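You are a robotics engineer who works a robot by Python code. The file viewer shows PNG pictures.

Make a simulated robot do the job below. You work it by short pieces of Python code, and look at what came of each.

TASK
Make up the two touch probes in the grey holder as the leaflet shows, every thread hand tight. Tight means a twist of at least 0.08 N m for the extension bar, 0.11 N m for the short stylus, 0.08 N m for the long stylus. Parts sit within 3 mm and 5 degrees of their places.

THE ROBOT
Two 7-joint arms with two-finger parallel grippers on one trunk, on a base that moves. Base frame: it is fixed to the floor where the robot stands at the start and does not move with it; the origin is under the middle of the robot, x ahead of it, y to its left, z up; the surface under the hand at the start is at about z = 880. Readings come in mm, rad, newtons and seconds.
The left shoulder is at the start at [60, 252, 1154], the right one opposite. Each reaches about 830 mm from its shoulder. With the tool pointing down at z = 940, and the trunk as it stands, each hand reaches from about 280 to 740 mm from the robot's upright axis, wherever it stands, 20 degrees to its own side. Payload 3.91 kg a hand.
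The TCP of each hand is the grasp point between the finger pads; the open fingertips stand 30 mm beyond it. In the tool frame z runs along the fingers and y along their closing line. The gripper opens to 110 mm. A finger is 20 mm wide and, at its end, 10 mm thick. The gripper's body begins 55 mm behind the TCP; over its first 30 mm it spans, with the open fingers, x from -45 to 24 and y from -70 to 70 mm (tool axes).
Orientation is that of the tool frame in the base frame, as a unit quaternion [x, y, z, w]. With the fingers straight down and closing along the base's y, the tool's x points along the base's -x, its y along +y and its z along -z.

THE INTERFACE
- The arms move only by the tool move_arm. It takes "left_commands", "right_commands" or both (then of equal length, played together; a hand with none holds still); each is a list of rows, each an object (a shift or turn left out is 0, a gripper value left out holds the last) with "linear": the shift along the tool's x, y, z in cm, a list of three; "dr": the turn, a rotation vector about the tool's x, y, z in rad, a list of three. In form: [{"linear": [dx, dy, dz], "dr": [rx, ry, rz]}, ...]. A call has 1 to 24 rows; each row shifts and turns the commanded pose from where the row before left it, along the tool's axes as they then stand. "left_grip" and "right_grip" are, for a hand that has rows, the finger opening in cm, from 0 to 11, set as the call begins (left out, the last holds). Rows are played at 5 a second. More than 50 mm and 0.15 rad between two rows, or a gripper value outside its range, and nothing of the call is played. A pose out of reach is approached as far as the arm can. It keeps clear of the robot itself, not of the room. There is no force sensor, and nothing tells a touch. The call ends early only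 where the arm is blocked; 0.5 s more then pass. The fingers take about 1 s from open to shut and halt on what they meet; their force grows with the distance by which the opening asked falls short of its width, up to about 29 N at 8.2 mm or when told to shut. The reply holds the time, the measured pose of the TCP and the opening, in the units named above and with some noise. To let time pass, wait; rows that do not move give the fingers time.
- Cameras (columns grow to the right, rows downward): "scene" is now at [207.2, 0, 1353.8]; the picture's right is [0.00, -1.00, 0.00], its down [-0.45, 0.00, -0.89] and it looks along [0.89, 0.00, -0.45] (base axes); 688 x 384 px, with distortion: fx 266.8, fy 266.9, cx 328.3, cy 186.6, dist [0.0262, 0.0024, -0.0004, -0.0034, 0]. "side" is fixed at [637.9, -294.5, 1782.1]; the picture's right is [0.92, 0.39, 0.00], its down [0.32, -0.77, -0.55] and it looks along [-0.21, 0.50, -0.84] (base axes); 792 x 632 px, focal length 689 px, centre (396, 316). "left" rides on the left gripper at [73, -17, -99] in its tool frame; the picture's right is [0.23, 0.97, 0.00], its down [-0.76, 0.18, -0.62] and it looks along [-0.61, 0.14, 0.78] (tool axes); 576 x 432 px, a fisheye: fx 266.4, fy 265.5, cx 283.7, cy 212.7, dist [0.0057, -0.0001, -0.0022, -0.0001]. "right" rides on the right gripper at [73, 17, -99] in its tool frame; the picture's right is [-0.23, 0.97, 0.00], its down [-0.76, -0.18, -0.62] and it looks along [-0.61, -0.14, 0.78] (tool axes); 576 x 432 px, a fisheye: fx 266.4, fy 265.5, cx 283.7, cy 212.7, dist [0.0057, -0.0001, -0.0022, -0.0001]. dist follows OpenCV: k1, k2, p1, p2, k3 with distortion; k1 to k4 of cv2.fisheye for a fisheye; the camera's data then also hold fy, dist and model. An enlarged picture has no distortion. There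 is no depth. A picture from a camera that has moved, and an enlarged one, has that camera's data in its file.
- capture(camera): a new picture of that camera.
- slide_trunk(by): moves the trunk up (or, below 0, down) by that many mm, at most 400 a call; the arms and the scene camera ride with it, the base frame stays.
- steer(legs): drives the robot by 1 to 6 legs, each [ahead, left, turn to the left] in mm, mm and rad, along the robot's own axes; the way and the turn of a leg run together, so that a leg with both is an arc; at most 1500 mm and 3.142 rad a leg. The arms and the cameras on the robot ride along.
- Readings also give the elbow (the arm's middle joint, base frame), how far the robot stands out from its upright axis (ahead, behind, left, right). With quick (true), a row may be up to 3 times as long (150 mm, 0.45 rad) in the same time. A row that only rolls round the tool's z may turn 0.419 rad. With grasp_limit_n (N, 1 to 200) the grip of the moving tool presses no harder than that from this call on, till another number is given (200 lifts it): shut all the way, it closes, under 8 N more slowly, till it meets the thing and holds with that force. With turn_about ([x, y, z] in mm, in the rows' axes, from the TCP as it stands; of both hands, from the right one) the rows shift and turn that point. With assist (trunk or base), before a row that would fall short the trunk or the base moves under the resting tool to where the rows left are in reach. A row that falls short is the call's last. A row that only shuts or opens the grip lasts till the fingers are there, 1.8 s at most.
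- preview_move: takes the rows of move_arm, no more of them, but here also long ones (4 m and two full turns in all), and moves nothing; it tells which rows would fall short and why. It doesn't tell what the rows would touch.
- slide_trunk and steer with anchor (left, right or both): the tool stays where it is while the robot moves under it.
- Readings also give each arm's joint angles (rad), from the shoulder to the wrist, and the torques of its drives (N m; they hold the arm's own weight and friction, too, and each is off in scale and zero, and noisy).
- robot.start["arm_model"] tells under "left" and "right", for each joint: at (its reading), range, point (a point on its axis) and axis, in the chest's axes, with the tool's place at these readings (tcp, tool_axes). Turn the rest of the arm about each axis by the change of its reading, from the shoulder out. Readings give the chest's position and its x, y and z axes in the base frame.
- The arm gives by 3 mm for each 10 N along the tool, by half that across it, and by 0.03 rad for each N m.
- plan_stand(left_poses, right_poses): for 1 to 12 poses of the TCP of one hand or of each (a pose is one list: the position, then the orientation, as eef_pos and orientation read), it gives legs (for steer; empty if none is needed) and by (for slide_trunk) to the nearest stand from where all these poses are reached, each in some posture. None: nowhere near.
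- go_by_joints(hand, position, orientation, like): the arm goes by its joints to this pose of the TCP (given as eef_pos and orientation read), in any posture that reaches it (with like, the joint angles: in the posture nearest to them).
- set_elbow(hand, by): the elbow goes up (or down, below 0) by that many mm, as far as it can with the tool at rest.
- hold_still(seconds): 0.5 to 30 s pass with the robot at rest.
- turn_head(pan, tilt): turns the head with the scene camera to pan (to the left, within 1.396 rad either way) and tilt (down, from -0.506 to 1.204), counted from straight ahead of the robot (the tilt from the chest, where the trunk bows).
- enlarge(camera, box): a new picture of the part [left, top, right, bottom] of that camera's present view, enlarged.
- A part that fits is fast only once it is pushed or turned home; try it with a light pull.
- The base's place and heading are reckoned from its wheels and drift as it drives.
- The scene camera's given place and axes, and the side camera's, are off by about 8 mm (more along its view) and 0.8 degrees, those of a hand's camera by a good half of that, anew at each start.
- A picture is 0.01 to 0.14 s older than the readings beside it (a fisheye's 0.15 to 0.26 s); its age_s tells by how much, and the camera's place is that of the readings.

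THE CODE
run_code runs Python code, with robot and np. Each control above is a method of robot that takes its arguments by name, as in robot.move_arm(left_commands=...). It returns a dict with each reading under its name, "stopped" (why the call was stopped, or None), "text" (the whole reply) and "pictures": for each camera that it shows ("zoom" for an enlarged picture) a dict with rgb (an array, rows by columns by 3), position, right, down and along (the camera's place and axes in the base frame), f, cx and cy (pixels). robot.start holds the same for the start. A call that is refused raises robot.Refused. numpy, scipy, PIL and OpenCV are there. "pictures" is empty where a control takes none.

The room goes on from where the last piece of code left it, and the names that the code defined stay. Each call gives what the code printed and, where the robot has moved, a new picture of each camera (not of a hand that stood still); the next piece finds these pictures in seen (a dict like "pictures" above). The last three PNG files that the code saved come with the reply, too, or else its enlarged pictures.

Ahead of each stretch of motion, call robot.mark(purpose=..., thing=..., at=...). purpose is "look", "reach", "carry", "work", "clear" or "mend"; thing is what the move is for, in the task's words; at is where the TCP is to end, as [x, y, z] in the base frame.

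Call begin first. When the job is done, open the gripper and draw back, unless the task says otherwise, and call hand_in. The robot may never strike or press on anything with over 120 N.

Request:
begin()

```text
The code runs in /workdir/runs/start0.
t: 0.0
left_eef_pos: [415.3, 266.1, 1127.4]
left_orientation: [-0.001, 1.0, -0.001, 0.0]
left_finger_gap: 109.9
left_joint angles: [2.103, 0.948, -1.15, 2.019, 1.854, -1.988, 1.145]
left_joint torques: [13.05, -0.89, 6.22, -1.44, 0.14, 0.13, -0.2]
left_elbow: [276.1, 505.1, 1186.3]
right_eef_pos: [289.3, -74.2, 1221.2]
right_orientation: [-0.001, 1.0, -0.001, 0.001]
right_finger_gap: 110.0
right_joint angles: [2.313, 0.33, -0.976, 2.033, -0.951, 2.011, -1.208]
right_joint torques: [15.09, 0.85, 4.74, -1.46, -0.02, -0.02, -0.1]
right_elbow: [363.0, -337.0, 1267.0]
trunk travel left (down, up): [-416.0, 98.0]
robot x, y, heading: [0.7, 1.5, -0.0]
stands out: [464.0, 284.0, 581.0, 407.0]
chest position: [41.1, -0.4, 1163.3]
chest axes: [[0.9053, 0.0, -0.4247], [0.0, 1.0, 0.0], [0.4247, 0.0, 0.9053]]
head pan, tilt: [0.0, 0.473]
at 0 s; pictures: scene, right, left, side
```

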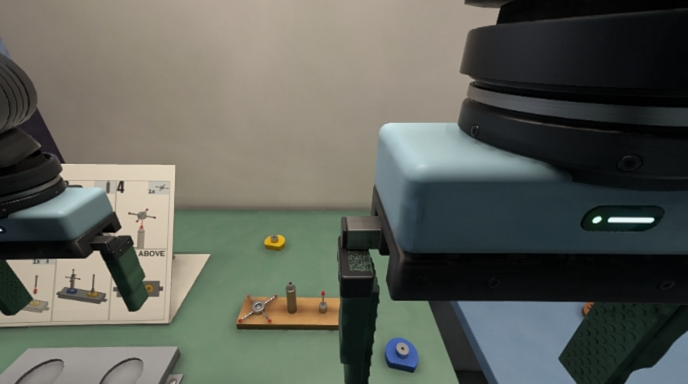

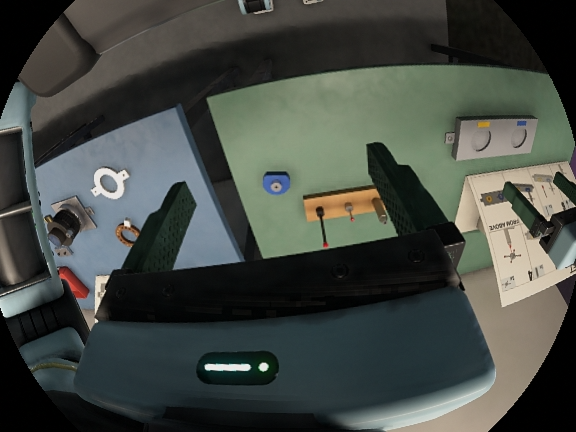

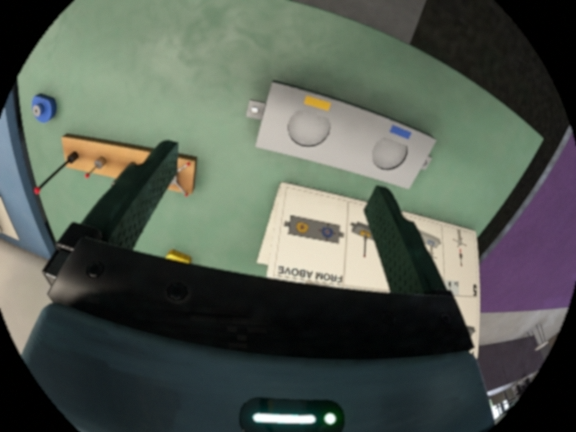

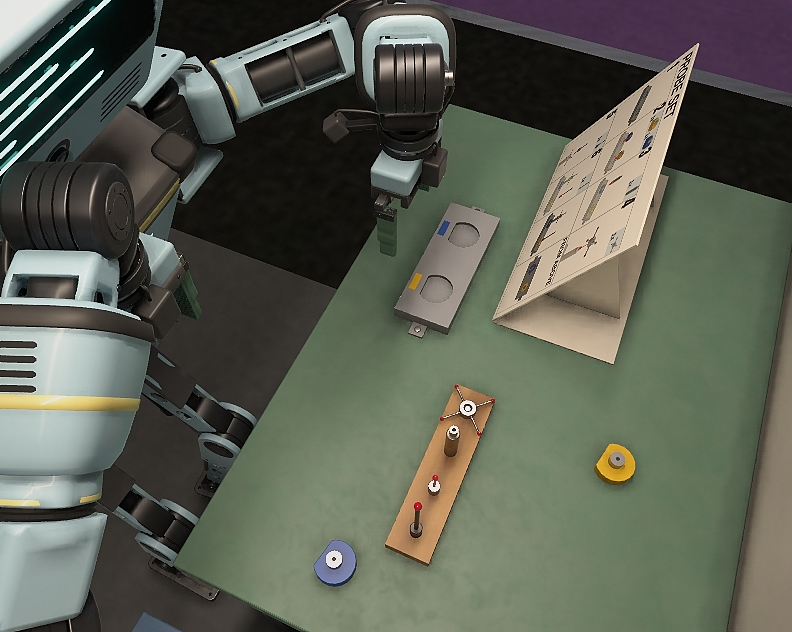

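```python
from PIL import Image
import cv2, json
def save(p,name): Image.fromarray(p['rgb']).save(name)
print(robot.start.keys())
print(robot.start['arm_model'])
for k,v in robot.start['pictures'].items():
    print(k,{a:b for a,b in v.items() if a!='rgb'})
r=robot.enlarge(camera='side',box=[480,30,720,340]); save(r['pictures']['zoom'],'z1.png')
r=robot.enlarge(camera='scene',box=[0,150,200,340]); save(r['pictures']['zoom'],'z2.png')
r=robot.enlarge(camera='right',box=[440,140,576,320]); save(r['pictures']['zoom'],'z3.png')
print(r.keys(), {a:b for a,b in r['pictures']['zoom'].items() if a!='rgb'}, r['pictures']['zoom']['rgb'].shape)
```

```text
dict_keys(['stopped', 'text', 't', 'left_eef_pos', 'left_orientation', 'left_finger_gap', 'left_joint angles', 'left_joint torques', 'left_elbow', 'right_eef_pos', 'right_orientation', 'right_finger_gap', 'right_joint angles', 'right_joint torques', 'right_elbow', 'trunk travel left (down, up)', 'robot x, y, heading', 'stands out', 'chest position', 'chest axes', 'head pan, tilt', 'pictures', 'arm_model'])
{'left': {'at': [2.10295, 0.94841, -1.14965, 2.01865, 1.85424, -1.98793, 1.14424], 'range': [[-1.15192, 2.96706], [-0.40143, 2.56563], [-2.56563, 2.56563], [0.03491, 2.51327], [-2.86234, 2.86234], [-2.00713, 2.00713], [-3.00197, 3.00197]], 'point': [[20.0, 182.0, 0.0], [20.0, 252.0, 0.0], [70.2, 333.1, 29.5], [200.1, 506.4, 120.3], [236.2, 439.8, 189.7], [272.0, 266.1, 300.1], [295.4, 266.1, 250.3]], 'axis': [[0.0, -1.0, 0.0], [-0.5073, 0.0, 0.8617], [-0.5024, -0.8125, -0.2958], [0.7493, -0.2384, -0.6179], [-0.1714, 0.8314, -0.5286], [-0.8237, -0.4153, -0.386], [-0.4246, 0.0008, 0.9054]], 'slides': [False, False, False, False, False, False, False], 'tcp': [352.7, 265.9, 128.1], 'tool_axes': [[-0.9054, -0.0018, -0.4246], [-0.0013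, 1.0, -0.0014], [0.4246, -0.0008, -0.9054]]}, 'right': {'at': [2.31221, 0.32969, -0.97564, 2.03296, -0.95138, 2.00992, -1.20707], 'range': [[-1.15192, 2.96706], [-0.40143, 2.56563], [-2.56563, 2.56563], [0.03491, 2.51327], [-2.86234, 2.86234], [-2.00713, 2.00713], [-3.00197, 3.00197]], 'point': [[20.0, -182.0, 0.0], [20.0, -252.0, 0.0], [89.7, -284.3, 63.8], [246.8, -336.2, 230.5], [216.6, -251.3, 279.9], [117.8, -74.7, 331.5], [141.2, -74.7, 281.8]], 'axis': [[0.0, -1.0, 0.0], [0.6753, 0.0, -0.7376], [0.6979, -0.3237, 0.6389], [-0.693, -0.5305, 0.4882], [-0.4731, 0.8456, 0.2473], [-0.8452, -0.3566, -0.398], [0.426, 0.0001, -0.9047]], 'slides': [False, False, False, False, False, False, False], 'tcp': [198.7, -74.7, 159.6], 'tool_axes': [[-0.9047, -0.0009, -0.426], [-0.0008, 1.0, -0.0003], [0.426, 0.0001, -0.9047]]}}
scene {'position': array([ 207.2,    0. , 1353.8]), 'right': array([ 0., -1.,  0.]), 'down': array([-0.4548,  0.    , -0.8906]), 'along': array([ 0.8906,  0.    , -0.4548]), 'f': 266.8, 'cx': 328.3, 'cy': 186.6, 'fy': 266.9, 'dist': array([ 0.0262,  0.0024, -0.0004, -0.0034,  0.    ]), 'model': 'radial', 'age_s': 0.024}
right {'position': array([ 215.6,  -57.1, 1321.9]), 'right': array([2.275e-01, 9.737e-01, 7.000e-04]), 'down': array([ 0.7603, -0.1781,  0.6247]), 'along': array([ 0.6085, -0.1416, -0.7808]), 'f': 266.4, 'cx': 283.7, 'cy': 212.7, 'fy': 265.5, 'dist': array([ 0.0057, -0.0001, -0.0022, -0.0001]), 'model': 'fisheye', 'age_s': 0.191}
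left {'position': array([ 341. ,  248.6, 1228.1]), 'right': array([-2.283e-01,  9.735e-01,  3.000e-04]), 'down': array([0.7617, 0.1784, 0.6228]), 'along': array([ 0.6063,  0.1424, -0.7824]), 'f': 266.4, 'cx': 283.7, 'cy': 212.7, 'fy': 265.5, 'dist': array([ 0.0057, -0.0001, -0.0022, -0.0001]), 'model': 'fisheye', 'age_s': 0.204}
side {'position': array([ 637.9, -294.5, 1782.1]), 'right': array([0.9228, 0.3853, 0.    ]), 'down': array([ 0.3229, -0.7734, -0.5456]), 'along': array([-0.2102,  0.5035, -0.8381]), 'f': 689.1, 'cx': 396.0, 'cy': 316.0, 'age_s': 0.122}
dict_keys(['stopped', 'text', '0.50 times; it has an f, cx and cy of its own', 'pictures']) {'position': array([ 215.6,  -57.1, 1321.9]), 'right': array([2.275e-01, 9.737e-01, 7.000e-04]), 'down': array([ 0.7603, -0.1781,  0.6247]), 'along': array([ 0.6085, -0.1416, -0.7808]), 'f': 134.3, 'cx': 287.8, 'cy': 287.8, 'age_s': 0.191} (576, 576, 3)
at 0 s; pictures: z1.png, z2.png, z3.png
```

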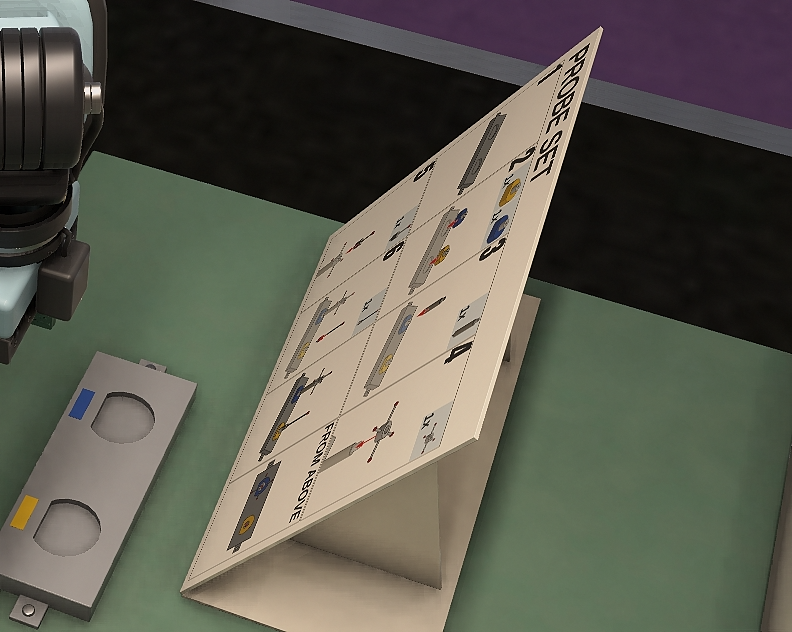

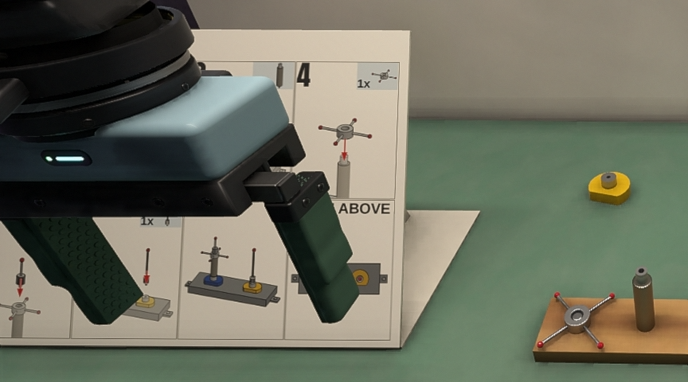

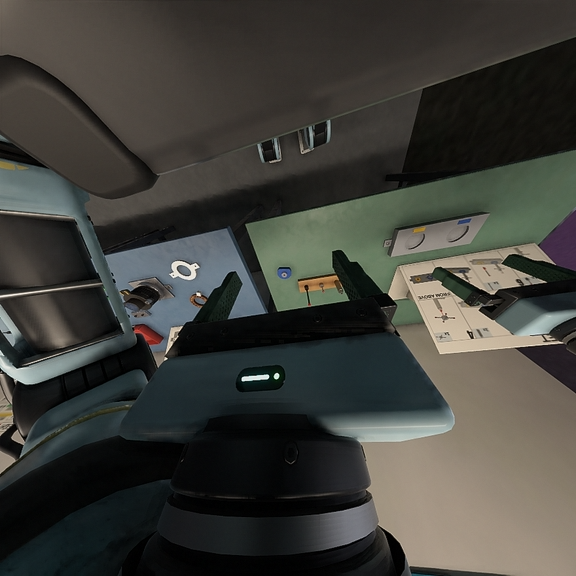

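```python
print(r['text'])
def pix_ray(c,u,v):
    m=c.get('model')
    f=c['f']; fy=c.get('fy',f)
    if m=='fisheye':
        K=np.array([[f,0,c['cx']],[0,fy,c['cy']],[0,0,1.]])
        x=(u-c['cx'])/f; y=(v-c['cy'])/fy
        thd=np.hypot(x,y); th=thd; k=c['dist']
        for _ in range(20):
            th=thd/(1+k[0]*th**2+k[1]*th**4+k[2]*th**6+k[3]*th**8)
        s=np.sin(th)/max(thd,1e-9); d=np.array([x*s,y*s,np.cos(th)])
    elif m=='radial':
        K=np.array([[f,0,c['cx']],[0,fy,c['cy']],[0,0,1.]])
        p=cv2.undistortPoints(np.array([[[u,v]]],float),K,np.array(c['dist']))[0,0]; d=np.array([p[0],p[1],1])
    else:
        d=np.array([(u-c['cx'])/f,(v-c['cy'])/fy,1])
    w=d[0]*c['right']+d[1]*c['down']+d[2]*c['along']
    return w/np.linalg.norm(w)
def on_z(c,u,v,z):
    d=pix_ray(c,u,v); p=np.array(c['position']); return p+d*(z-p[2])/d[2]
def proj(c,P):
    P=np.atleast_2d(np.array(P,float))-c['position']
    X=np.stack([P@c['right'],P@c['down'],P@c['along']],1)
    f=c['f']; fy=c.get('fy',f); m=c.get('model')
    if m=='fisheye':
        rr=np.hypot(X[:,0],X[:,1]); th=np.arctan2(rr,X[:,2]); k=c['dist']
        thd=th*(1+k[0]*th**2+k[1]*th**4+k[2]*th**6+k[3]*th**8)
        x=X[:,0]/np.maximum(rr,1e-9)*thd; y=X[:,1]/np.maximum(rr,1e-9)*thd
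    else:
        x=X[:,0]/X[:,2]; y=X[:,1]/X[:,2]
        if m=='radial':
            k1,k2,p1,p2,k3=c['dist']; r2=x*x+y*y; g=1+k1*r2+k2*r2**2+k3*r2**3
            x,y=x*g+2*p1*x*y+p2*(r2+2*x*x), y*g+p1*(r2+2*y*y)+2*p2*x*y
    return np.stack([x*f+c['cx'],y*fy+c['cy']],1)
side=robot.start['pictures']['side']
# mosaic of side view at 5x
def mosaic(cam,box,scale=5,tile=(130,104)):
    c0=robot.capture(camera=cam)['pictures'][cam]
    W=int((box[2]-box[0])*scale); H=int((box[3]-box[1])*scale)
    out=np.zeros((H,W,3),np.uint8)
    for y in range(box[1],box[3],tile[1]-8):
        for x in range(box[0],box[2],tile[0]-8):
            b=[x,y,min(x+tile[0],c0['rgb'].shape[1]),min(y+tile[1],c0['rgb'].shape[0])]
            z=robot.enlarge(camera=cam,box=b)['pictures']['zoom']
            uu,vv=np.meshgrid(np.arange(W)/scale+box[0],np.arange(H)/scale+box[1])
            D=((uu-c0['cx'])/c0['f'])[...,None]*c0['right']+((vv-c0['cy'])/c0['f'])[...,None]*c0['down']+c0['along']
            zz=D@z['along']; mx=(D@z['right']/zz*z['f']+z['cx']).astype(np.float32); my=(D@z['down']/zz*z['f']+z['cy']).astype(np.float32)
            im=cv2.remap(z['rgb'],mx,my,cv2.INTER_LINEAR)
            ok=(mx>2)&(my>2)&(mx<z['rgb'].shape[1]-3)&(my<z['rgb'].shape[0]-3)
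            out[ok]=im[ok]
    return out
M=mosaic('side',[480,30,720,340])
src=(np.array([[563,148],[699,45],[651,238],[494,321]],np.float32)-np.array([480,30],np.float32))*5
dst=np.array([[20,900],[20,20],[1380,20],[1380,900]],np.float32)
Hm=cv2.getPerspectiveTransform(src,dst)
Image.fromarray(cv2.warpPerspective(M,Hm,(1400,920),flags=cv2.INTER_CUBIC)).save('leaf.png')
```

```text
0.50 times; it has an f, cx and cy of its own
at 0 s; pictures: leaf.png
```

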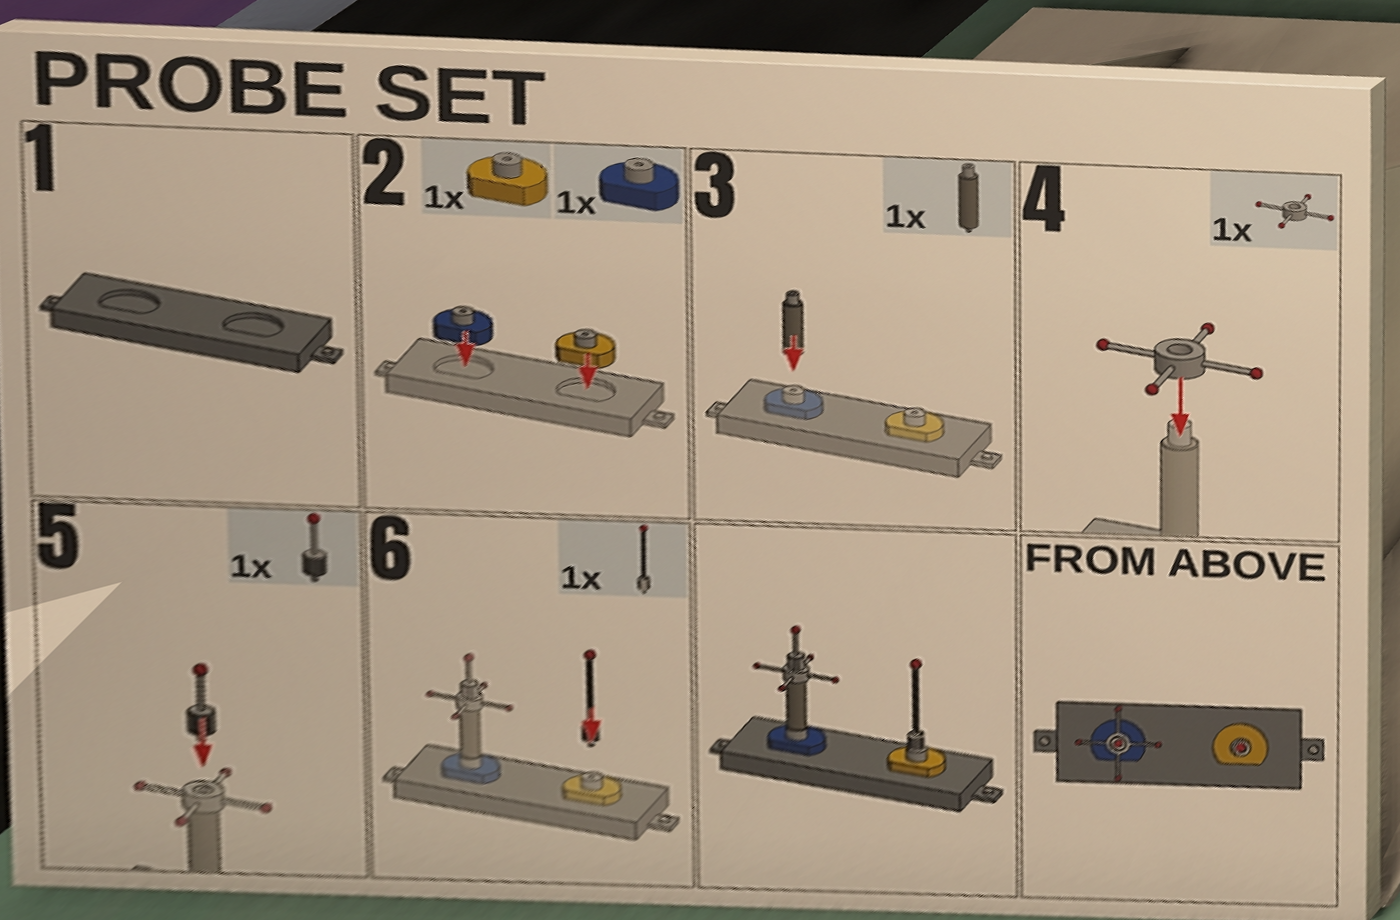

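```python
Z={}
for n,b in dict(holder=[385,195,515,345],rack1=[420,375,520,465],rack2=[375,465,485,570]).items():
    Z[n]=robot.enlarge(camera='side',box=b)['pictures']['zoom']; save(Z[n],n+'.png'); print(n,{a:b for a,b in Z[n].items() if a!='rgb'})
```

```text
holder {'position': array([ 637.9, -294.5, 1782.1]), 'right': array([0.9228, 0.3853, 0.    ]), 'down': array([ 0.3229, -0.7734, -0.5456]), 'along': array([-0.2102,  0.5035, -0.8381]), 'f': 2903.5, 'cx': 168.5, 'cy': 509.8, 'age_s': 0.122}
rack1 {'position': array([ 637.9, -294.5, 1782.1]), 'right': array([0.9228, 0.3853, 0.    ]), 'down': array([ 0.3229, -0.7734, -0.5456]), 'along': array([-0.2102,  0.5035, -0.8381]), 'f': 4839.2, 'cx': -123.6, 'cy': -414.3, 'age_s': 0.122}
rack2 {'position': array([ 637.9, -294.5, 1782.1]), 'right': array([0.9228, 0.3853, 0.    ]), 'down': array([ 0.3229, -0.7734, -0.5456]), 'along': array([-0.2102,  0.5035, -0.8381]), 'f': 4147.9, 'cx': 191.4, 'cy': -896.8, 'age_s': 0.122}
at 0 s; pictures: holder.png, rack1.png, rack2.png
```

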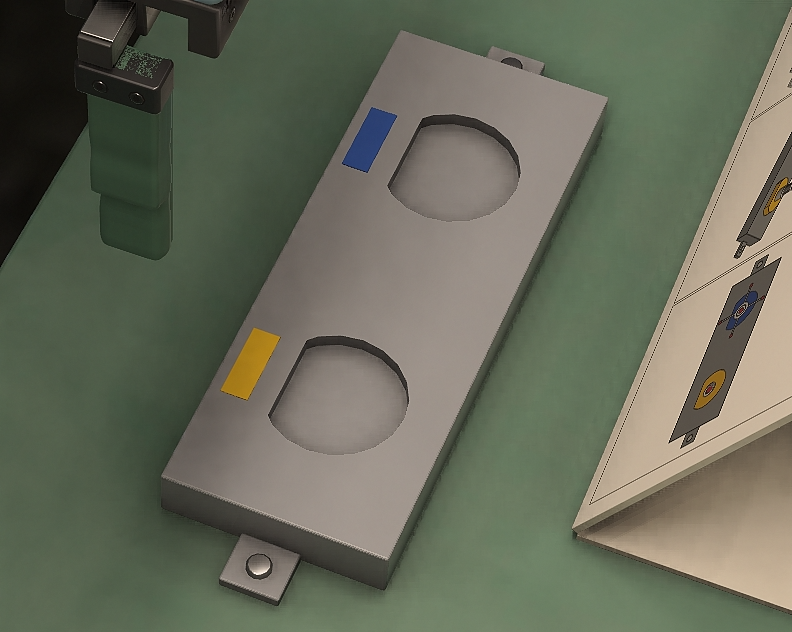

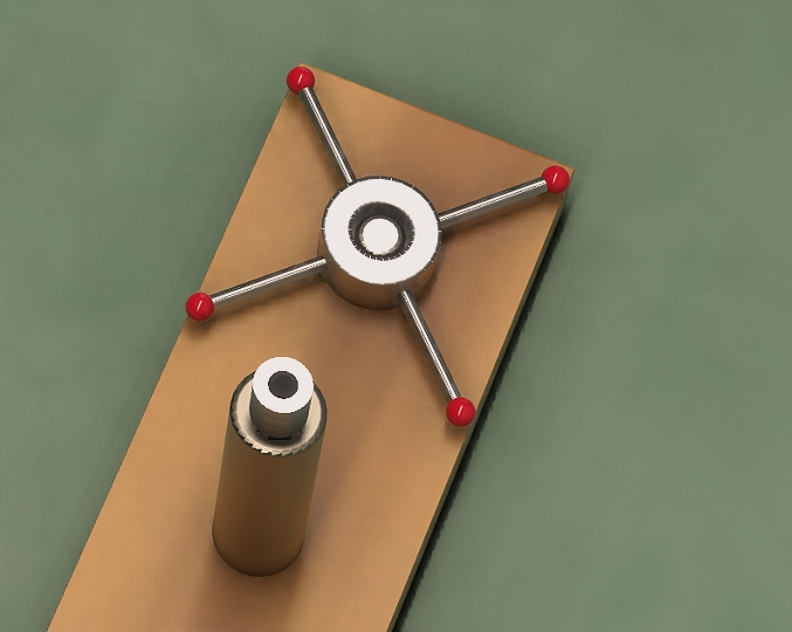

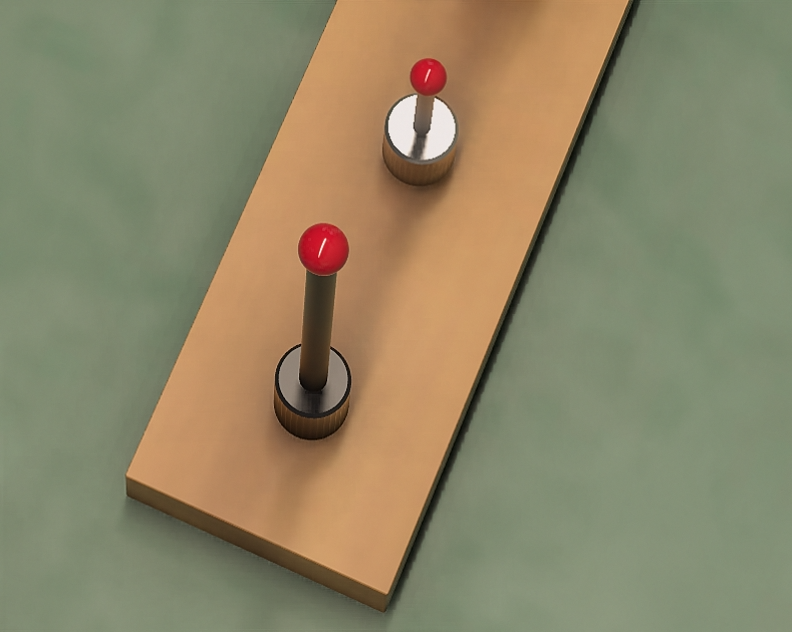

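```python
for n,cam,b in [('blue','side',[295,528,375,598]),('yellow','side',[575,430,655,500]),('srack','scene',[230,270,345,335])]:
    Z[n]=robot.enlarge(camera=cam,box=b)['pictures']['zoom']; save(Z[n],n+'.png'); print(n,{a:b for a,b in Z[n].items() if a!='rgb'})
```

```text
blue {'position': array([ 637.9, -294.5, 1782.1]), 'right': array([0.9228, 0.3853, 0.    ]), 'down': array([ 0.3229, -0.7734, -0.5456]), 'along': array([-0.2102,  0.5035, -0.8381]), 'f': 6221.8, 'cx': 946.7, 'cy': -1914.1, 'age_s': 0.122}
yellow {'position': array([ 637.9, -294.5, 1782.1]), 'right': array([0.9228, 0.3853, 0.    ]), 'down': array([ 0.3229, -0.7734, -0.5456]), 'along': array([-0.2102,  0.5035, -0.8381]), 'f': 6221.8, 'cx': -1581.3, 'cy': -1029.3, 'age_s': 0.122}
srack {'position': array([ 207.2,    0. , 1353.8]), 'right': array([ 0., -1.,  0.]), 'down': array([-0.4548,  0.    , -0.8906]), 'along': array([ 0.8906,  0.    , -0.4548]), 'f': 1579.1, 'cx': 581.9, 'cy': -489.7, 'age_s': 0.024}
at 0 s; pictures: blue.png, yellow.png, srack.png
```

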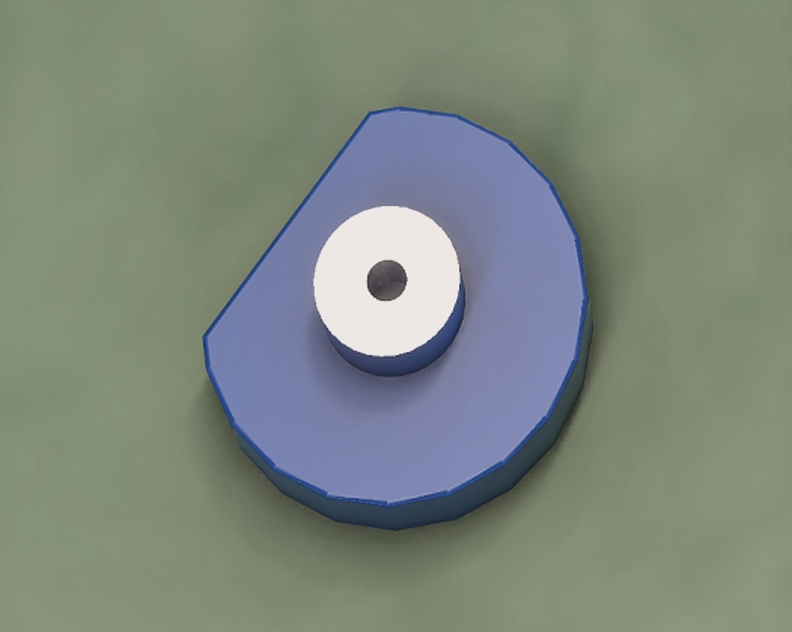

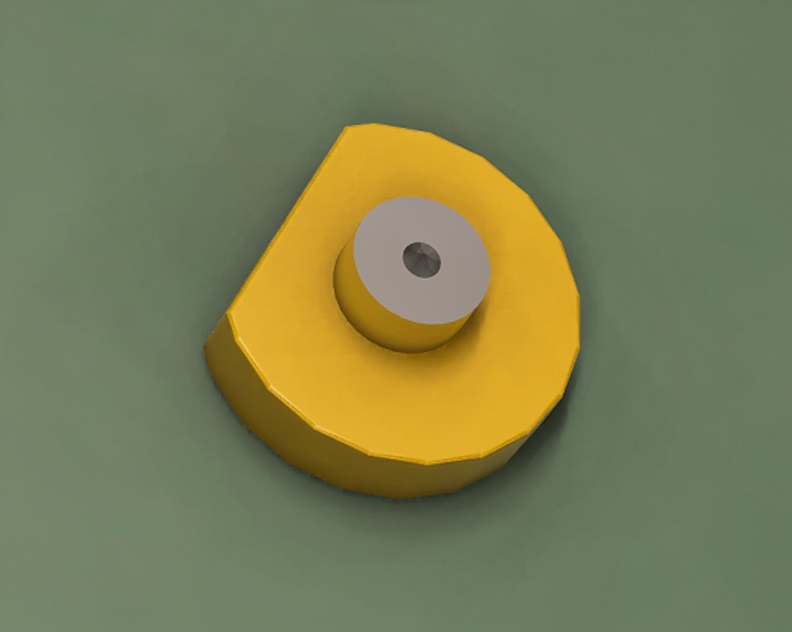

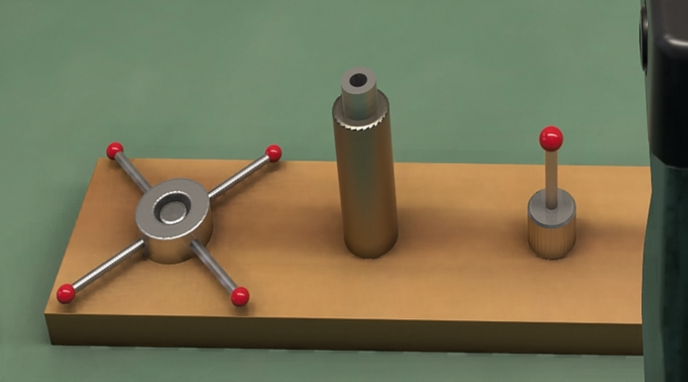

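```python
for n,cam,b in [('rrack','right',[255,160,395,265]),('lholder','left',[240,70,440,200]),('sblue','scene',[370,325,435,380])]:
    r=robot.enlarge(camera=cam,box=b); Z[n]=r['pictures']['zoom']; save(Z[n],n+'.png'); print(n,r['text'],{a:b for a,b in Z[n].items() if a!='rgb'},Z[n]['rgb'].shape)
```

```text
rrack 3.86 times; it has an f, cx and cy of its own {'position': array([ 215.6,  -57.1, 1321.9]), 'right': array([2.275e-01, 9.737e-01, 7.000e-04]), 'down': array([ 0.7603, -0.1781,  0.6247]), 'along': array([ 0.6085, -0.1416, -0.7808]), 'f': 1029.5, 'cx': 112.7, 'cy': 288.5, 'age_s': 0.191} (576, 576, 3)
lholder 2.32 times; it has an f, cx and cy of its own {'position': array([ 341. ,  248.6, 1228.1]), 'right': array([-2.283e-01,  9.735e-01,  3.000e-04]), 'down': array([0.7617, 0.1784, 0.6228]), 'along': array([ 0.6063,  0.1424, -0.7824]), 'f': 617.8, 'cx': 113.1, 'cy': 514.7, 'age_s': 0.204} (576, 576, 3)
sblue 7.12 times; it has an f, cx and cy of its own {'position': array([ 207.2,    0. , 1353.8]), 'right': array([ 0., -1.,  0.]), 'down': array([-0.4548,  0.    , -0.8906]), 'along': array([ 0.8906,  0.    , -0.4548]), 'f': 1899.7, 'cx': -182.5, 'cy': -977.1, 'age_s': 0.024} (382, 688, 3)
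at 0 s; pictures: rrack.png, lholder.png, sblue.png
```

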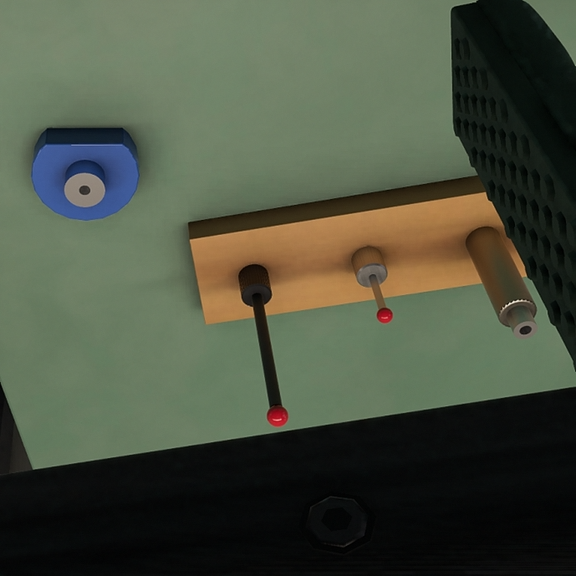

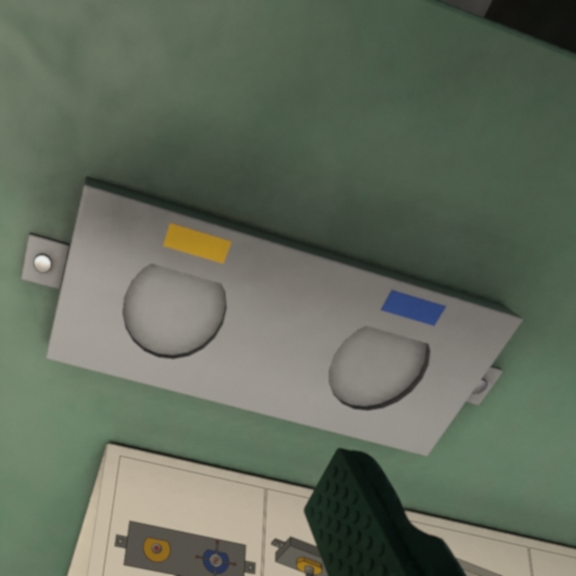

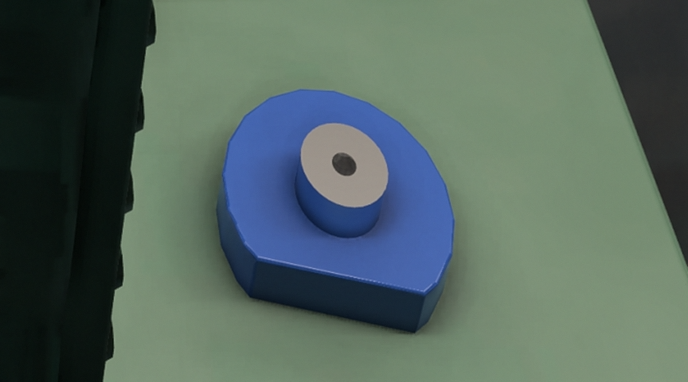

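```python
for n,cam,b in [('syellow','scene',[245,220,305,262]),('sholder','scene',[0,330,200,384]),('lrack','left',[25,85,205,215])]:
    r=robot.enlarge(camera=cam,box=b); Z[n]=r['pictures']['zoom']; save(Z[n],n+'.png'); print(n,r['text'],{a:b for a,b in Z[n].items() if a!='rgb'},Z[n]['rgb'].shape)
def tri(obs):
    A=np.zeros((3,3)); b=np.zeros(3)
    for c,u,v in obs:
        d=pix_ray(c,u,v); M=np.eye(3)-np.outer(d,d); A+=M; b+=M@c['position']
    P=np.linalg.solve(A,b)
    return P,[round(float(np.linalg.norm(np.cross(P-c['position'],pix_ray(c,u,v)))),1) for c,u,v in obs]
np.set_printoptions(precision=2,suppress=True,linewidth=150)
print('blue',tri([(Z['blue'],387,280),(Z['sblue'],344,164),(Z['rrack'],84.5,190)]))
print('ext',tri([(Z['rack1'],283,384),(Z['srack'],358,80),(Z['rrack'],525,329)]))
print('short',tri([(Z['rack2'],428,76),(Z['srack'],551,138),(Z['rrack'],385,315)]))
print('long',tri([(Z['rack2'],323,248),(Z['rrack'],277,416)]))
print('holder corners',tri([(Z['holder'],162,477),(Z['lholder'],86,184)]),tri([(Z['holder'],389,559),(Z['lholder'],48,357)]),tri([(Z['holder'],607,97),(Z['lholder'],428,455)]),tri([(Z['holder'],402,31),(Z['lholder'],522,319)]))
```

```text
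syellow 9.13 times; it has an f, cx and cy of its own {'position': array([ 207.2,    0. , 1353.8]), 'right': array([ 0., -1.,  0.]), 'down': array([-0.4548,  0.    , -0.8906]), 'along': array([ 0.8906,  0.    , -0.4548]), 'f': 2434.6, 'cx': 827.4, 'cy': -303.6, 'age_s': 0.024} (382, 688, 3)
sholder 3.72 times; it has an f, cx and cy of its own {'position': array([ 207.2,    0. , 1353.8]), 'right': array([ 0., -1.,  0.]), 'down': array([-0.4548,  0.    , -0.8906]), 'along': array([ 0.8906,  0.    , -0.4548]), 'f': 992.9, 'cx': 1151.9, 'cy': -344.3, 'age_s': 0.024} (382, 688, 3)
lrack 1.57 times; it has an f, cx and cy of its own {'position': array([ 341. ,  248.6, 1228.1]), 'right': array([-2.283e-01,  9.735e-01,  3.000e-04]), 'down': array([0.7617, 0.1784, 0.6228]), 'along': array([ 0.6063,  0.1424, -0.7824]), 'f': 418.8, 'cx': 703.2, 'cy': 459.3, 'age_s': 0.204} (576, 576, 3)
blue (array([ 484.52, -128.67,  902.48]), [1.6, 4.5, 5.8])
ext (array([568.47,  65.4 , 961.85]), [1.1, 7.0, 7.6])
short (array([566.87,   5.14, 937.72]), [1.1, 6.4, 7.1])
long (array([563.65, -57.23, 992.68]), [4.0, 4.0])
holder corners (array([405.44, 251.05, 892.34]), [2.0, 2.0]) (array([496.1 , 247.63, 895.9 ]), [1.6, 1.6]) (array([502.51, 488.48, 898.99]), [2.3, 2.3]) (array([413.24, 495.23, 893.27]), [2.5, 2.5])
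at 0 s; pictures: syellow.png, sholder.png, lrack.png
```

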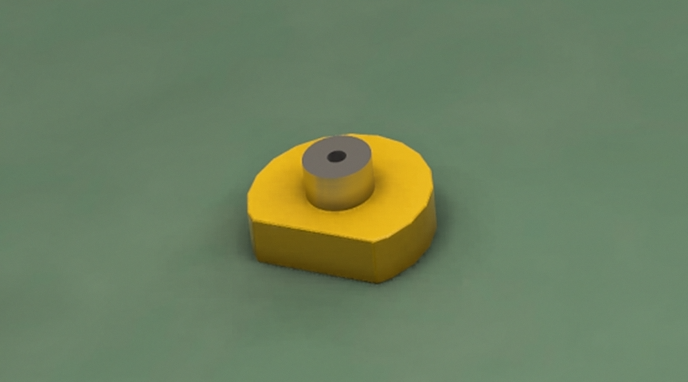

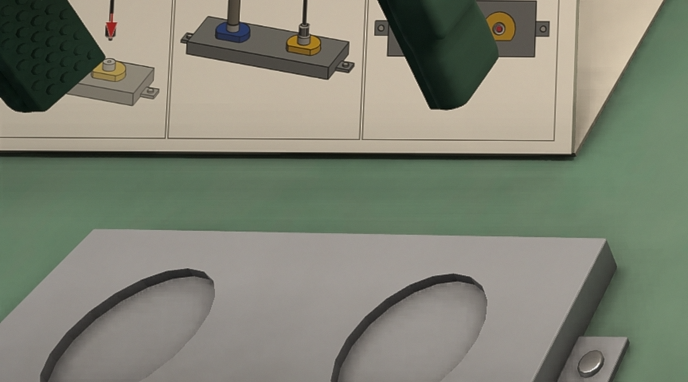

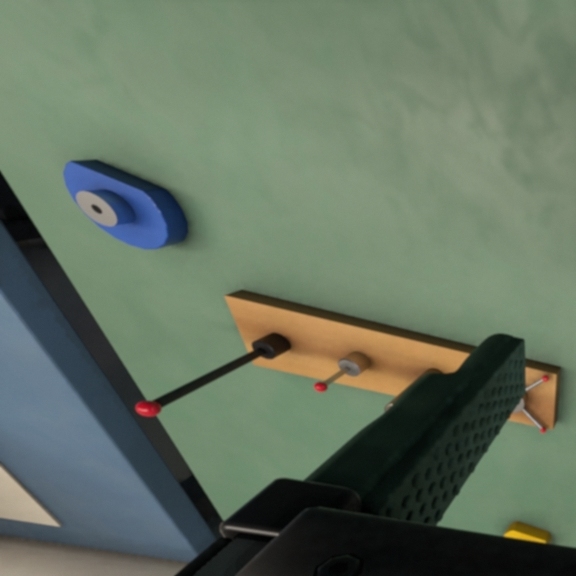

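```python
from scipy.spatial.transform import Rotation as Rot
print({k:v for k,v in robot.start.items() if k not in('pictures','arm_model','text')})
print('yellow',tri([(Z['yellow'],422,259),(Z['syellow'],336.5,156)]))
print('star',tri([(Z['rack1'],381,231),(Z['srack'],173,206)]))
for u,v in [(176,566),(447,103),(325,632),(792,205),(728,630)]: print(on_z(side,u,v,877))
for u,v in [(494,321),(613,362),(668,176),(563,148)]: print('leaf',on_z(side,u,v,877))
print(on_z(Z['holder'],338,395,896),on_z(Z['holder'],454,168,896))
def qdown(yaw):
    return (Rot.from_euler('z',yaw)*Rot.from_quat([0,1,0,0])).as_quat()
pts=dict(blue=[484,-129,915],yellow=[800,150,915],py=[452,310,925],pb=[456,430,925],pb2=[456,430,1040],long=[564,-57,960],star=[570,127,930])
for hand in('left','right'):
    for yaw in (0,-np.pi/2,np.pi/2):
        r=robot.plan_stand(**{hand+'_poses':[list(p)+list(qdown(yaw)) for p in pts.values()]}); print(hand,yaw,r['text'])
```

```text
{'stopped': None, 't': 0.0, 'left_eef_pos': [415.3, 266.1, 1127.4], 'left_orientation': [-0.001, 1.0, -0.001, 0.0], 'left_finger_gap': 109.9, 'left_joint angles': [2.103, 0.948, -1.15, 2.019, 1.854, -1.988, 1.145], 'left_joint torques': [13.05, -0.89, 6.22, -1.44, 0.14, 0.13, -0.2], 'left_elbow': [276.1, 505.1, 1186.3], 'right_eef_pos': [289.3, -74.2, 1221.2], 'right_orientation': [-0.001, 1.0, -0.001, 0.001], 'right_finger_gap': 110.0, 'right_joint angles': [2.313, 0.33, -0.976, 2.033, -0.951, 2.011, -1.208], 'right_joint torques': [15.09, 0.85, 4.74, -1.46, -0.02, -0.02, -0.1], 'right_elbow': [363.0, -337.0, 1267.0], 'trunk travel left (down, up)': [-416.0, 98.0], 'robot x, y, heading': [0.7, 1.5, -0.0], 'stands out': [464.0, 284.0, 581.0, 407.0], 'chest position': [41.1, -0.4, 1163.3], 'chest axes': [[0.9053, 0.0, -0.4247], [0.0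, 1.0, 0.0], [0.4247, 0.0, 0.9053]], 'head pan, tilt': [0.0, 0.473]}
yellow (array([780.13, 139.89, 907.92]), [4.3, 4.3])
star (array([570.21, 133.21, 905.96]), [3.6, 3.6])
[ 299.23 -207.22  877.  ]
[311.11 747.99 877.  ]
[ 507.16 -203.73  877.  ]
[961.33 730.38 877.  ]
[955.67 -14.05 877.  ]
leaf [555.54 299.56 877.  ]
leaf [743.41 298.75 877.  ]
leaf [747.97 716.96 877.  ]
leaf [554.09 713.73 877.  ]
[454.4  309.49 896.  ] [457.59 429.65 896.  ]
left 0 legs: [[0.0, 0.0, -1.047]]
by: 0.0
left -1.5707963267948966 legs: [[0.0, 0.0, -1.047]]
by: 0.0
left 1.5707963267948966 legs: [[0.0, 0.0, -1.047]]
by: 0.0
right 0 legs: [[150.0, 300.0, 0.0], [0.0, 0.0, 0.262]]
by: -100.0
right -1.5707963267948966 legs: [[150.0, 300.0, 0.0], [0.0, 0.0, 0.262]]
by: -100.0
right 1.5707963267948966 legs: [[150.0, 300.0, 0.0], [0.0, 0.0, 0.262]]
by: -100.0
at 0 s; pictures: scene, side
```

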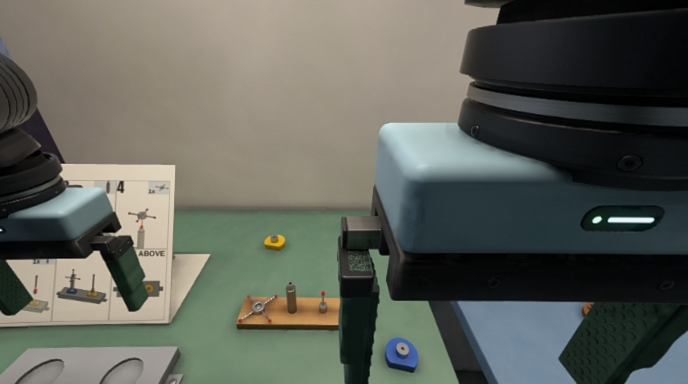

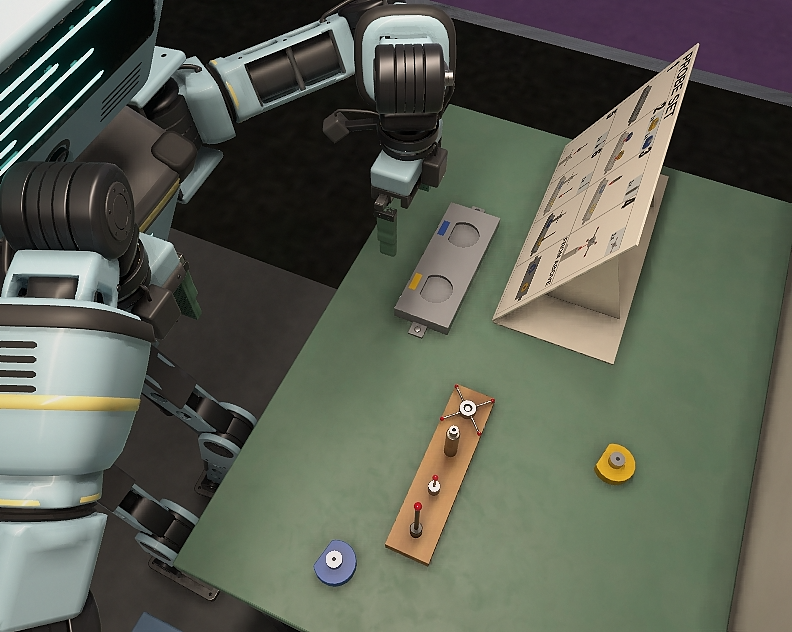

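```python
from scipy.optimize import least_squares
def blob(img,u,v,kind,rad=40,thr=None):
    u0,v0=int(round(u)),int(round(v)); H,W=img.shape[:2]
    x0,y0=max(u0-rad,0),max(v0-rad,0); s=img[y0:min(v0+rad,H),x0:min(u0+rad,W)].astype(float)
    if kind=='red': m=(s[...,0]>1.9*s[...,1]+10)&(s[...,0]>1.6*s[...,2])
    elif kind=='dark':
        g=s.mean(2); m=g<thr
    elif kind=='bright':
        g=s.min(2); m=g>thr
    n,lab,st,cen=cv2.connectedComponentsWithStats(m.astype(np.uint8))
    best=min([i for i in range(1,n) if st[i,4]>12],key=lambda i:np.hypot(cen[i][0]+x0-u,cen[i][1]+y0-v))
    cs,_=cv2.findContours((lab==best).astype(np.uint8),cv2.RETR_EXTERNAL,cv2.CHAIN_APPROX_NONE)
    hull=cv2.convexHull(max(cs,key=len)); mm=np.zeros(m.shape,np.uint8); cv2.fillConvexPoly(mm,hull,1)
    ys,xs=np.nonzero(mm); ev=np.linalg.eigvalsh(np.cov(xs,ys))
    return xs.mean()+x0,ys.mean()+y0,4*np.sqrt(ev)
camof=dict(holder='side',rack1='side',rack2='side',blue='side',yellow='side',srack='scene',sblue='scene',syellow='scene',sholder='scene',rrack='right',lholder='left',lrack='left')
F0={
'blue':[('blue',387,280),('sblue',344,164),('rrack',84.5,190),('lrack',96.5,208.5)],
'yellow':[('yellow',422,259),('syellow',336.5,156)],
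'ext':[('rack1',283,384),('srack',358.5,80),('rrack',525,329)],
'star':[('rack1',381,231),('srack',173,206)],
'h1':[('holder',162,477),('lholder',86,184)],
'h2':[('holder',389,559),('lholder',48,357),('sholder',606,239)],
'h3':[('holder',607,97),('lholder',428,455),('sholder',94,229)],
'h4':[('holder',402,31),('lholder',522,319)],
'r1':[('rack2',126,477),('rrack',190,238),('lrack',225,296)],
'r2':[('rack2',386,597),('rrack',206,324)],
'r3':[('rack1',573,170),('srack',98,158),('lrack',555,428)],
'r4':[('srack',45,314),('lrack',558,373)],
'b1':[('blue',369,112),('sblue',256,259),('rrack',124,144)],
'b2':[('blue',204,337),('sblue',425,294),('rrack',45,143)],
'y1':[('yellow',347,127),('syellow',251,221)],
'y2':[('yellow',228,313),('syellow',374,242)],
}
for n,l in dict(short=[('rack2',428,76),('srack',551,138),('rrack',385,315),('lrack',320,387)],long=[('rack2',323,248),('rrack',277,416),('lrack',148,409)],
   s1=[('rack1',300,80),('srack',66,293),('lrack',546,378)],s2=[('rack1',555,180),('srack',115,151),('lrack',543,429)],s3=[('rack1',460,411),('srack',274,153)],s4=[('rack1',200,306),('srack',240,296)]).items():
    F0[n]=[]
    for im,u,v in l:
        try:
            a,b,d=blob(Z[im]['rgb'],u,v,'red'); print(n,im,round(a,1),round(b,1),d); F0[n].append((im,a,b))
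        except Exception as e: F0[n].append((im,u,v))
def corr(c,p):
    R=np.stack([c['right'],c['down'],c['along']],1); U,_,Vt=np.linalg.svd(R); R=U@Vt
    R2=R@Rot.from_rotvec(p[3:6]).as_matrix(); d=dict(c); d['position']=np.array(c['position'])+R@p[:3]
    d['right'],d['down'],d['along']=R2.T; return d
names=list(F0); cams=['side','scene','right','left']
P0=np.array([tri([(Z[i],u,v) for i,u,v in F0[n]])[0] for n in names])
def res(x):
    C={c:x[6*i:6*i+6] for i,c in enumerate(cams)}; P=dict(zip(names,x[24:].reshape(-1,3))); out=[]
    CC={i:corr(Z[i],C[camof[i]]) for i in camof}
    for n in names:
        for i,u,v in F0[n]: out+=list((proj(CC[i],P[n])[0]-[u,v])/1.0)
    for c in cams:
        k=1 if c in('side','scene') else .55
        out+=list(C[c][:3]/np.array([4.5,4.5,7])/k)+list(C[c][3:]/(0.008*k))
    for g in (['h1','h2','h3','h4'],['r1','r2','r3','r4'],['blue','yellow'],['b1','b2','y1','y2'],['s1','s2','s3','s4']):
        z=np.array([P[n][2] for n in g]); out+=list((z-z.mean())/0.2)
    return np.array(out)
s=least_squares(res,np.r_[np.zeros(24),P0.ravel()],x_scale='jac',loss='soft_l1')
C0={c:s.x[6*i:6*i+6] for i,c in enumerate(cams)}; PP=dict(zip(names,s.x[24:].reshape(-1,3)))
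for c in cams: print(c,C0[c][:3],np.degrees(C0[c][3:]))
for n in names: print(n,PP[n],[ (proj(corr(Z[i],C0[camof[i]]),PP[n])[0]-[u,v]).round(1).tolist() for i,u,v in F0[n]])
```

```text
short rack2 427.8 76.4 [36.48 37.77]
short srack 550.8 138.2 [23.33 25.16]
short rrack 384.1 315.1 [15.14 15.81]
short lrack 320.1 386.4 [ 8.33 11.44]
long rack2 323.2 248.6 [50.47 52.15]
long rrack 277.2 416.2 [20.06 21.14]
long lrack 147.1 408.2 [16.56 25.81]
s1 rack1 299.9 79.4 [25.83 28.81]
s1 srack 65.6 293.2 [18.11 20.43]
s1 lrack 545.2 377.8 [5.28 6.26]
s2 rack1 555.5 178.8 [26.82 29.53]
s2 srack 113.9 149.6 [13.8  18.41]
s2 lrack 543.4 429.4 [3.93 5.56]
s3 rack1 460.1 411.3 [29.58 29.88]
s3 srack 273.3 152.8 [14.88 17.44]
s4 rack1 199.5 306.5 [28.58 29.33]
s4 srack 239.6 296.1 [18.11 20.12]
side [-6.5  -0.34 -5.06] [0.02 0.26 0.29]
scene [1.19 5.23 2.17] [-0.09  0.69  0.21]
right [ 2.12  1.5  -7.71] [-0.11  0.12 -0.06]
left [-0.77 -0.41  7.62] [ 0.01  0.16 -0.47]
blue [ 481.19 -129.74  904.61] [[-0.2, 0.0], [-0.1, -0.2], [0.2, -0.0], [-0.0, 0.0]]
yellow [779.18 134.03 904.66] [[-0.0, 0.2], [-0.3, 0.1]]
ext [565.61  63.49 964.46] [[-0.2, 0.4], [-0.4, -0.2], [0.4, 0.1]]
star [567.83 128.32 905.22] [[0.2, -0.3], [0.5, 0.2]]
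h1 [406.4  249.49 897.89] [[-0.3, -0.5], [-0.4, 0.4]]
h2 [495.85 247.26 897.91] [[-0.6, 0.4], [0.1, 0.3], [-0.6, -0.7]]
h3 [502.77 487.4  897.98] [[0.8, 0.4], [0.1, -1.0], [-0.1, 0.2]]
h4 [414.13 489.56 897.94] [[0.2, 0.2], [0.2, -0.2]]
r1 [531.52 -85.85 891.46] [[0.1, -0.2], [-0.4, 0.7], [0.1, -1.2]]
r2 [591.24 -87.95 891.49] [[0.2, -0.1], [-0.9, -0.5]]
r3 [598.74 162.92 891.48] [[0.4, -0.3], [0.4, 1.4], [-1.2, 0.6]]
r4 [538.96 164.43 891.46] [[-0.2, 0.1], [-1.0, 0.5]]
b1 [ 466.94 -107.29  891.98] [[0.5, -0.2], [0.4, 0.1], [-1.2, -0.8]]
b2 [ 458.78 -143.97  891.99] [[-0.3, 0.4], [-0.7, 0.3], [0.9, 0.8]]
y1 [766.04 157.17 891.86] [[-0.1, -0.6], [1.3, -0.5]]
y2 [756.11 120.68 891.97] [[-0.1, 0.3], [-0.5, -0.1]]
short [563.83   3.26 940.17] [[-0.2, 0.0], [0.4, -0.2], [0.5, -0.1], [0.6, -0.0]]
long [561.95 -57.11 997.85] [[-0.0, 0.0], [0.1, 0.0], [-0.0, -0.0]]
s1 [540.79 157.28 898.97] [[-0.2, 0.2], [-0.1, -0.2], [0.7, -0.1]]
s2 [596.31 155.77 898.97] [[0.1, -0.1], [0.4, 0.2], [0.4, 0.2]]
s3 [594.51 100.25 898.95] [[0.0, -0.0], [0.0, 0.0]]
s4 [539.21 101.92 898.93] [[-0.1, -0.1], [0.2, -0.2]]
at 0 s; pictures: none, as the robot has not moved
```

```python
CZ={i:corr(Z[i],C0[camof[i]]) for i in camof}
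def mmpx(c,P): return ((np.array(P)-c['position'])@c['along'])/c['f']
def z_on_axis(c,xy,u,v):
    d=pix_ray(c,u,v); p=c['position']; t=((np.array(xy[:2])-p[:2])@d[:2])/(d[:2]@d[:2]); return p[2]+t*d[2]
print('boss d',146*mmpx(CZ['blue'],PP['blue']),'hole',40*mmpx(CZ['blue'],PP['blue']))
for u,v in [(400,106),(512,142),(586,297),(505,465),(389,505),(272,467),(204,337),(369,112)]:
    p=on_z(CZ['blue'],u,v,892); print(np.linalg.norm(p[:2]-PP['blue'][:2]),end=' ')
print()
print('table z',z_on_axis(CZ['sblue'],PP['b1'],251,297),z_on_axis(CZ['sblue'],PP['b2'],416,333),z_on_axis(CZ['syellow'],PP['y1'],257,260),z_on_axis(CZ['syellow'],PP['y2'],376,283),z_on_axis(CZ['holder'],PP['h1'],162,507),z_on_axis(CZ['srack'],PP['r4'],51,344))
k=mmpx(CZ['rack1'],PP['ext']); print('ext spigot',61*k,'hole',30*k,'bar',96*k,'shoulder z',z_on_axis(CZ['rack1'],PP['ext'],279,412),z_on_axis(CZ['srack'],PP['ext'],361,108),'foot',z_on_axis(CZ['rack1'],PP['ext'],258,532))
k=mmpx(CZ['rack1'],PP['star']); print('hub',120*k,'hole',66*k,'pin',38*k)
k=mmpx(CZ['rack2'],[564,3,905]); print('short knurl',75*k,'top z',z_on_axis(CZ['rack2'],PP['short'],421,128),z_on_axis(CZ['srack'],PP['short'],552,206),'shaft',17*k,'ball',37*mmpx(CZ['rack2'],PP['short']))
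k=mmpx(CZ['rack2'],[562,-57,905]); print('long knurl',78*k,'top z',z_on_axis(CZ['rack2'],PP['long'],313,380),z_on_axis(CZ['rrack'],PP['long'],256,292),'shaft',27*k,'ball',51*mmpx(CZ['rack2'],PP['long']))
# pocket outlines on plane z=898
def ortho(c,cx,cy,z,half=45,s=8):
    n=int(2*half*s); a=(np.arange(n)-n/2)/s
    X,Y=np.meshgrid(cx-a,cy-a,indexing='ij'); uv=proj(c,np.stack([X.ravel(),Y.ravel(),np.full(X.size,z)],1)).reshape(n,n,2).astype(np.float32)
    return cv2.remap(c['rgb'],uv[...,0],uv[...,1],cv2.INTER_CUBIC)
ex=(PP['h2']+PP['h3']-PP['h1']-PP['h4']); ex/=np.linalg.norm(ex); ey=(PP['h3']+PP['h4']-PP['h1']-PP['h2']); ey/=np.linalg.norm(ey)
hc=(PP['h1']+PP['h2']+PP['h3']+PP['h4'])/4; print(hc,ex,ey,np.degrees(np.arctan2(-ey[0],ey[1])))
ims=[]
for sgn,b in((1,[435,205,495,265]),(-1,[405,260,465,320])):
    z=robot.enlarge(camera='side',box=b)['pictures']['zoom']; Z['pock%d'%sgn]=z; c=corr(z,C0['side']); p=hc+sgn*60*ey
    im=ortho(c,p[0],p[1],898,40,8).copy(); cv2.circle(im,(320,320),27*8,(255,0,0),1); cv2.drawMarker(im,(320,320),(255,0,0)); ims.append(im)
Image.fromarray(np.hstack(ims)).save('o.png')
ims=[ortho(CZ[n],*PP[n][:2],892,40,8).copy() for n in('blue','yellow')]
for im in ims: cv2.circle(im,(320,320),27*8,(255,0,0),1); cv2.drawMarker(im,(320,320),(255,0,0))
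Image.fromarray(np.hstack(ims)).save('o2.png')
```

```text
boss d 20.083430624303865 hole 5.50230976008325
26.988949425626334 26.989227261171436 26.7869504710178 27.087056882776498 26.83469749551717 26.87226160137966 26.49593553680054 26.5746499166712 
table z 877.1529164460599 876.8927607782489 877.3468293849357 877.037857344752 877.3753568117226 876.9507290365095
ext spigot 11.168369876390397 hole 5.4926409228149495 bar 17.57645095300784 shoulder z 951.9928567871435 952.1487163872605 foot 893.8258548943339
hub 24.002760128167616 hole 13.201518070492188 pin 7.600874040586411
short knurl 16.374005332957697 top z 908.0737726641158 908.6330644401971 shaft 3.7114412088037447 ball 7.816521695129437
long knurl 16.466316759651033 top z 910.2127865189693 907.4330172140697 shaft 5.699878878340742 ball 9.80940257363397
[454.79 368.43 897.93] [ 1.   -0.02  0.  ] [0.03 1.   0.  ] -1.7473335261319687
at 0 s; pictures: o.png, o2.png
```

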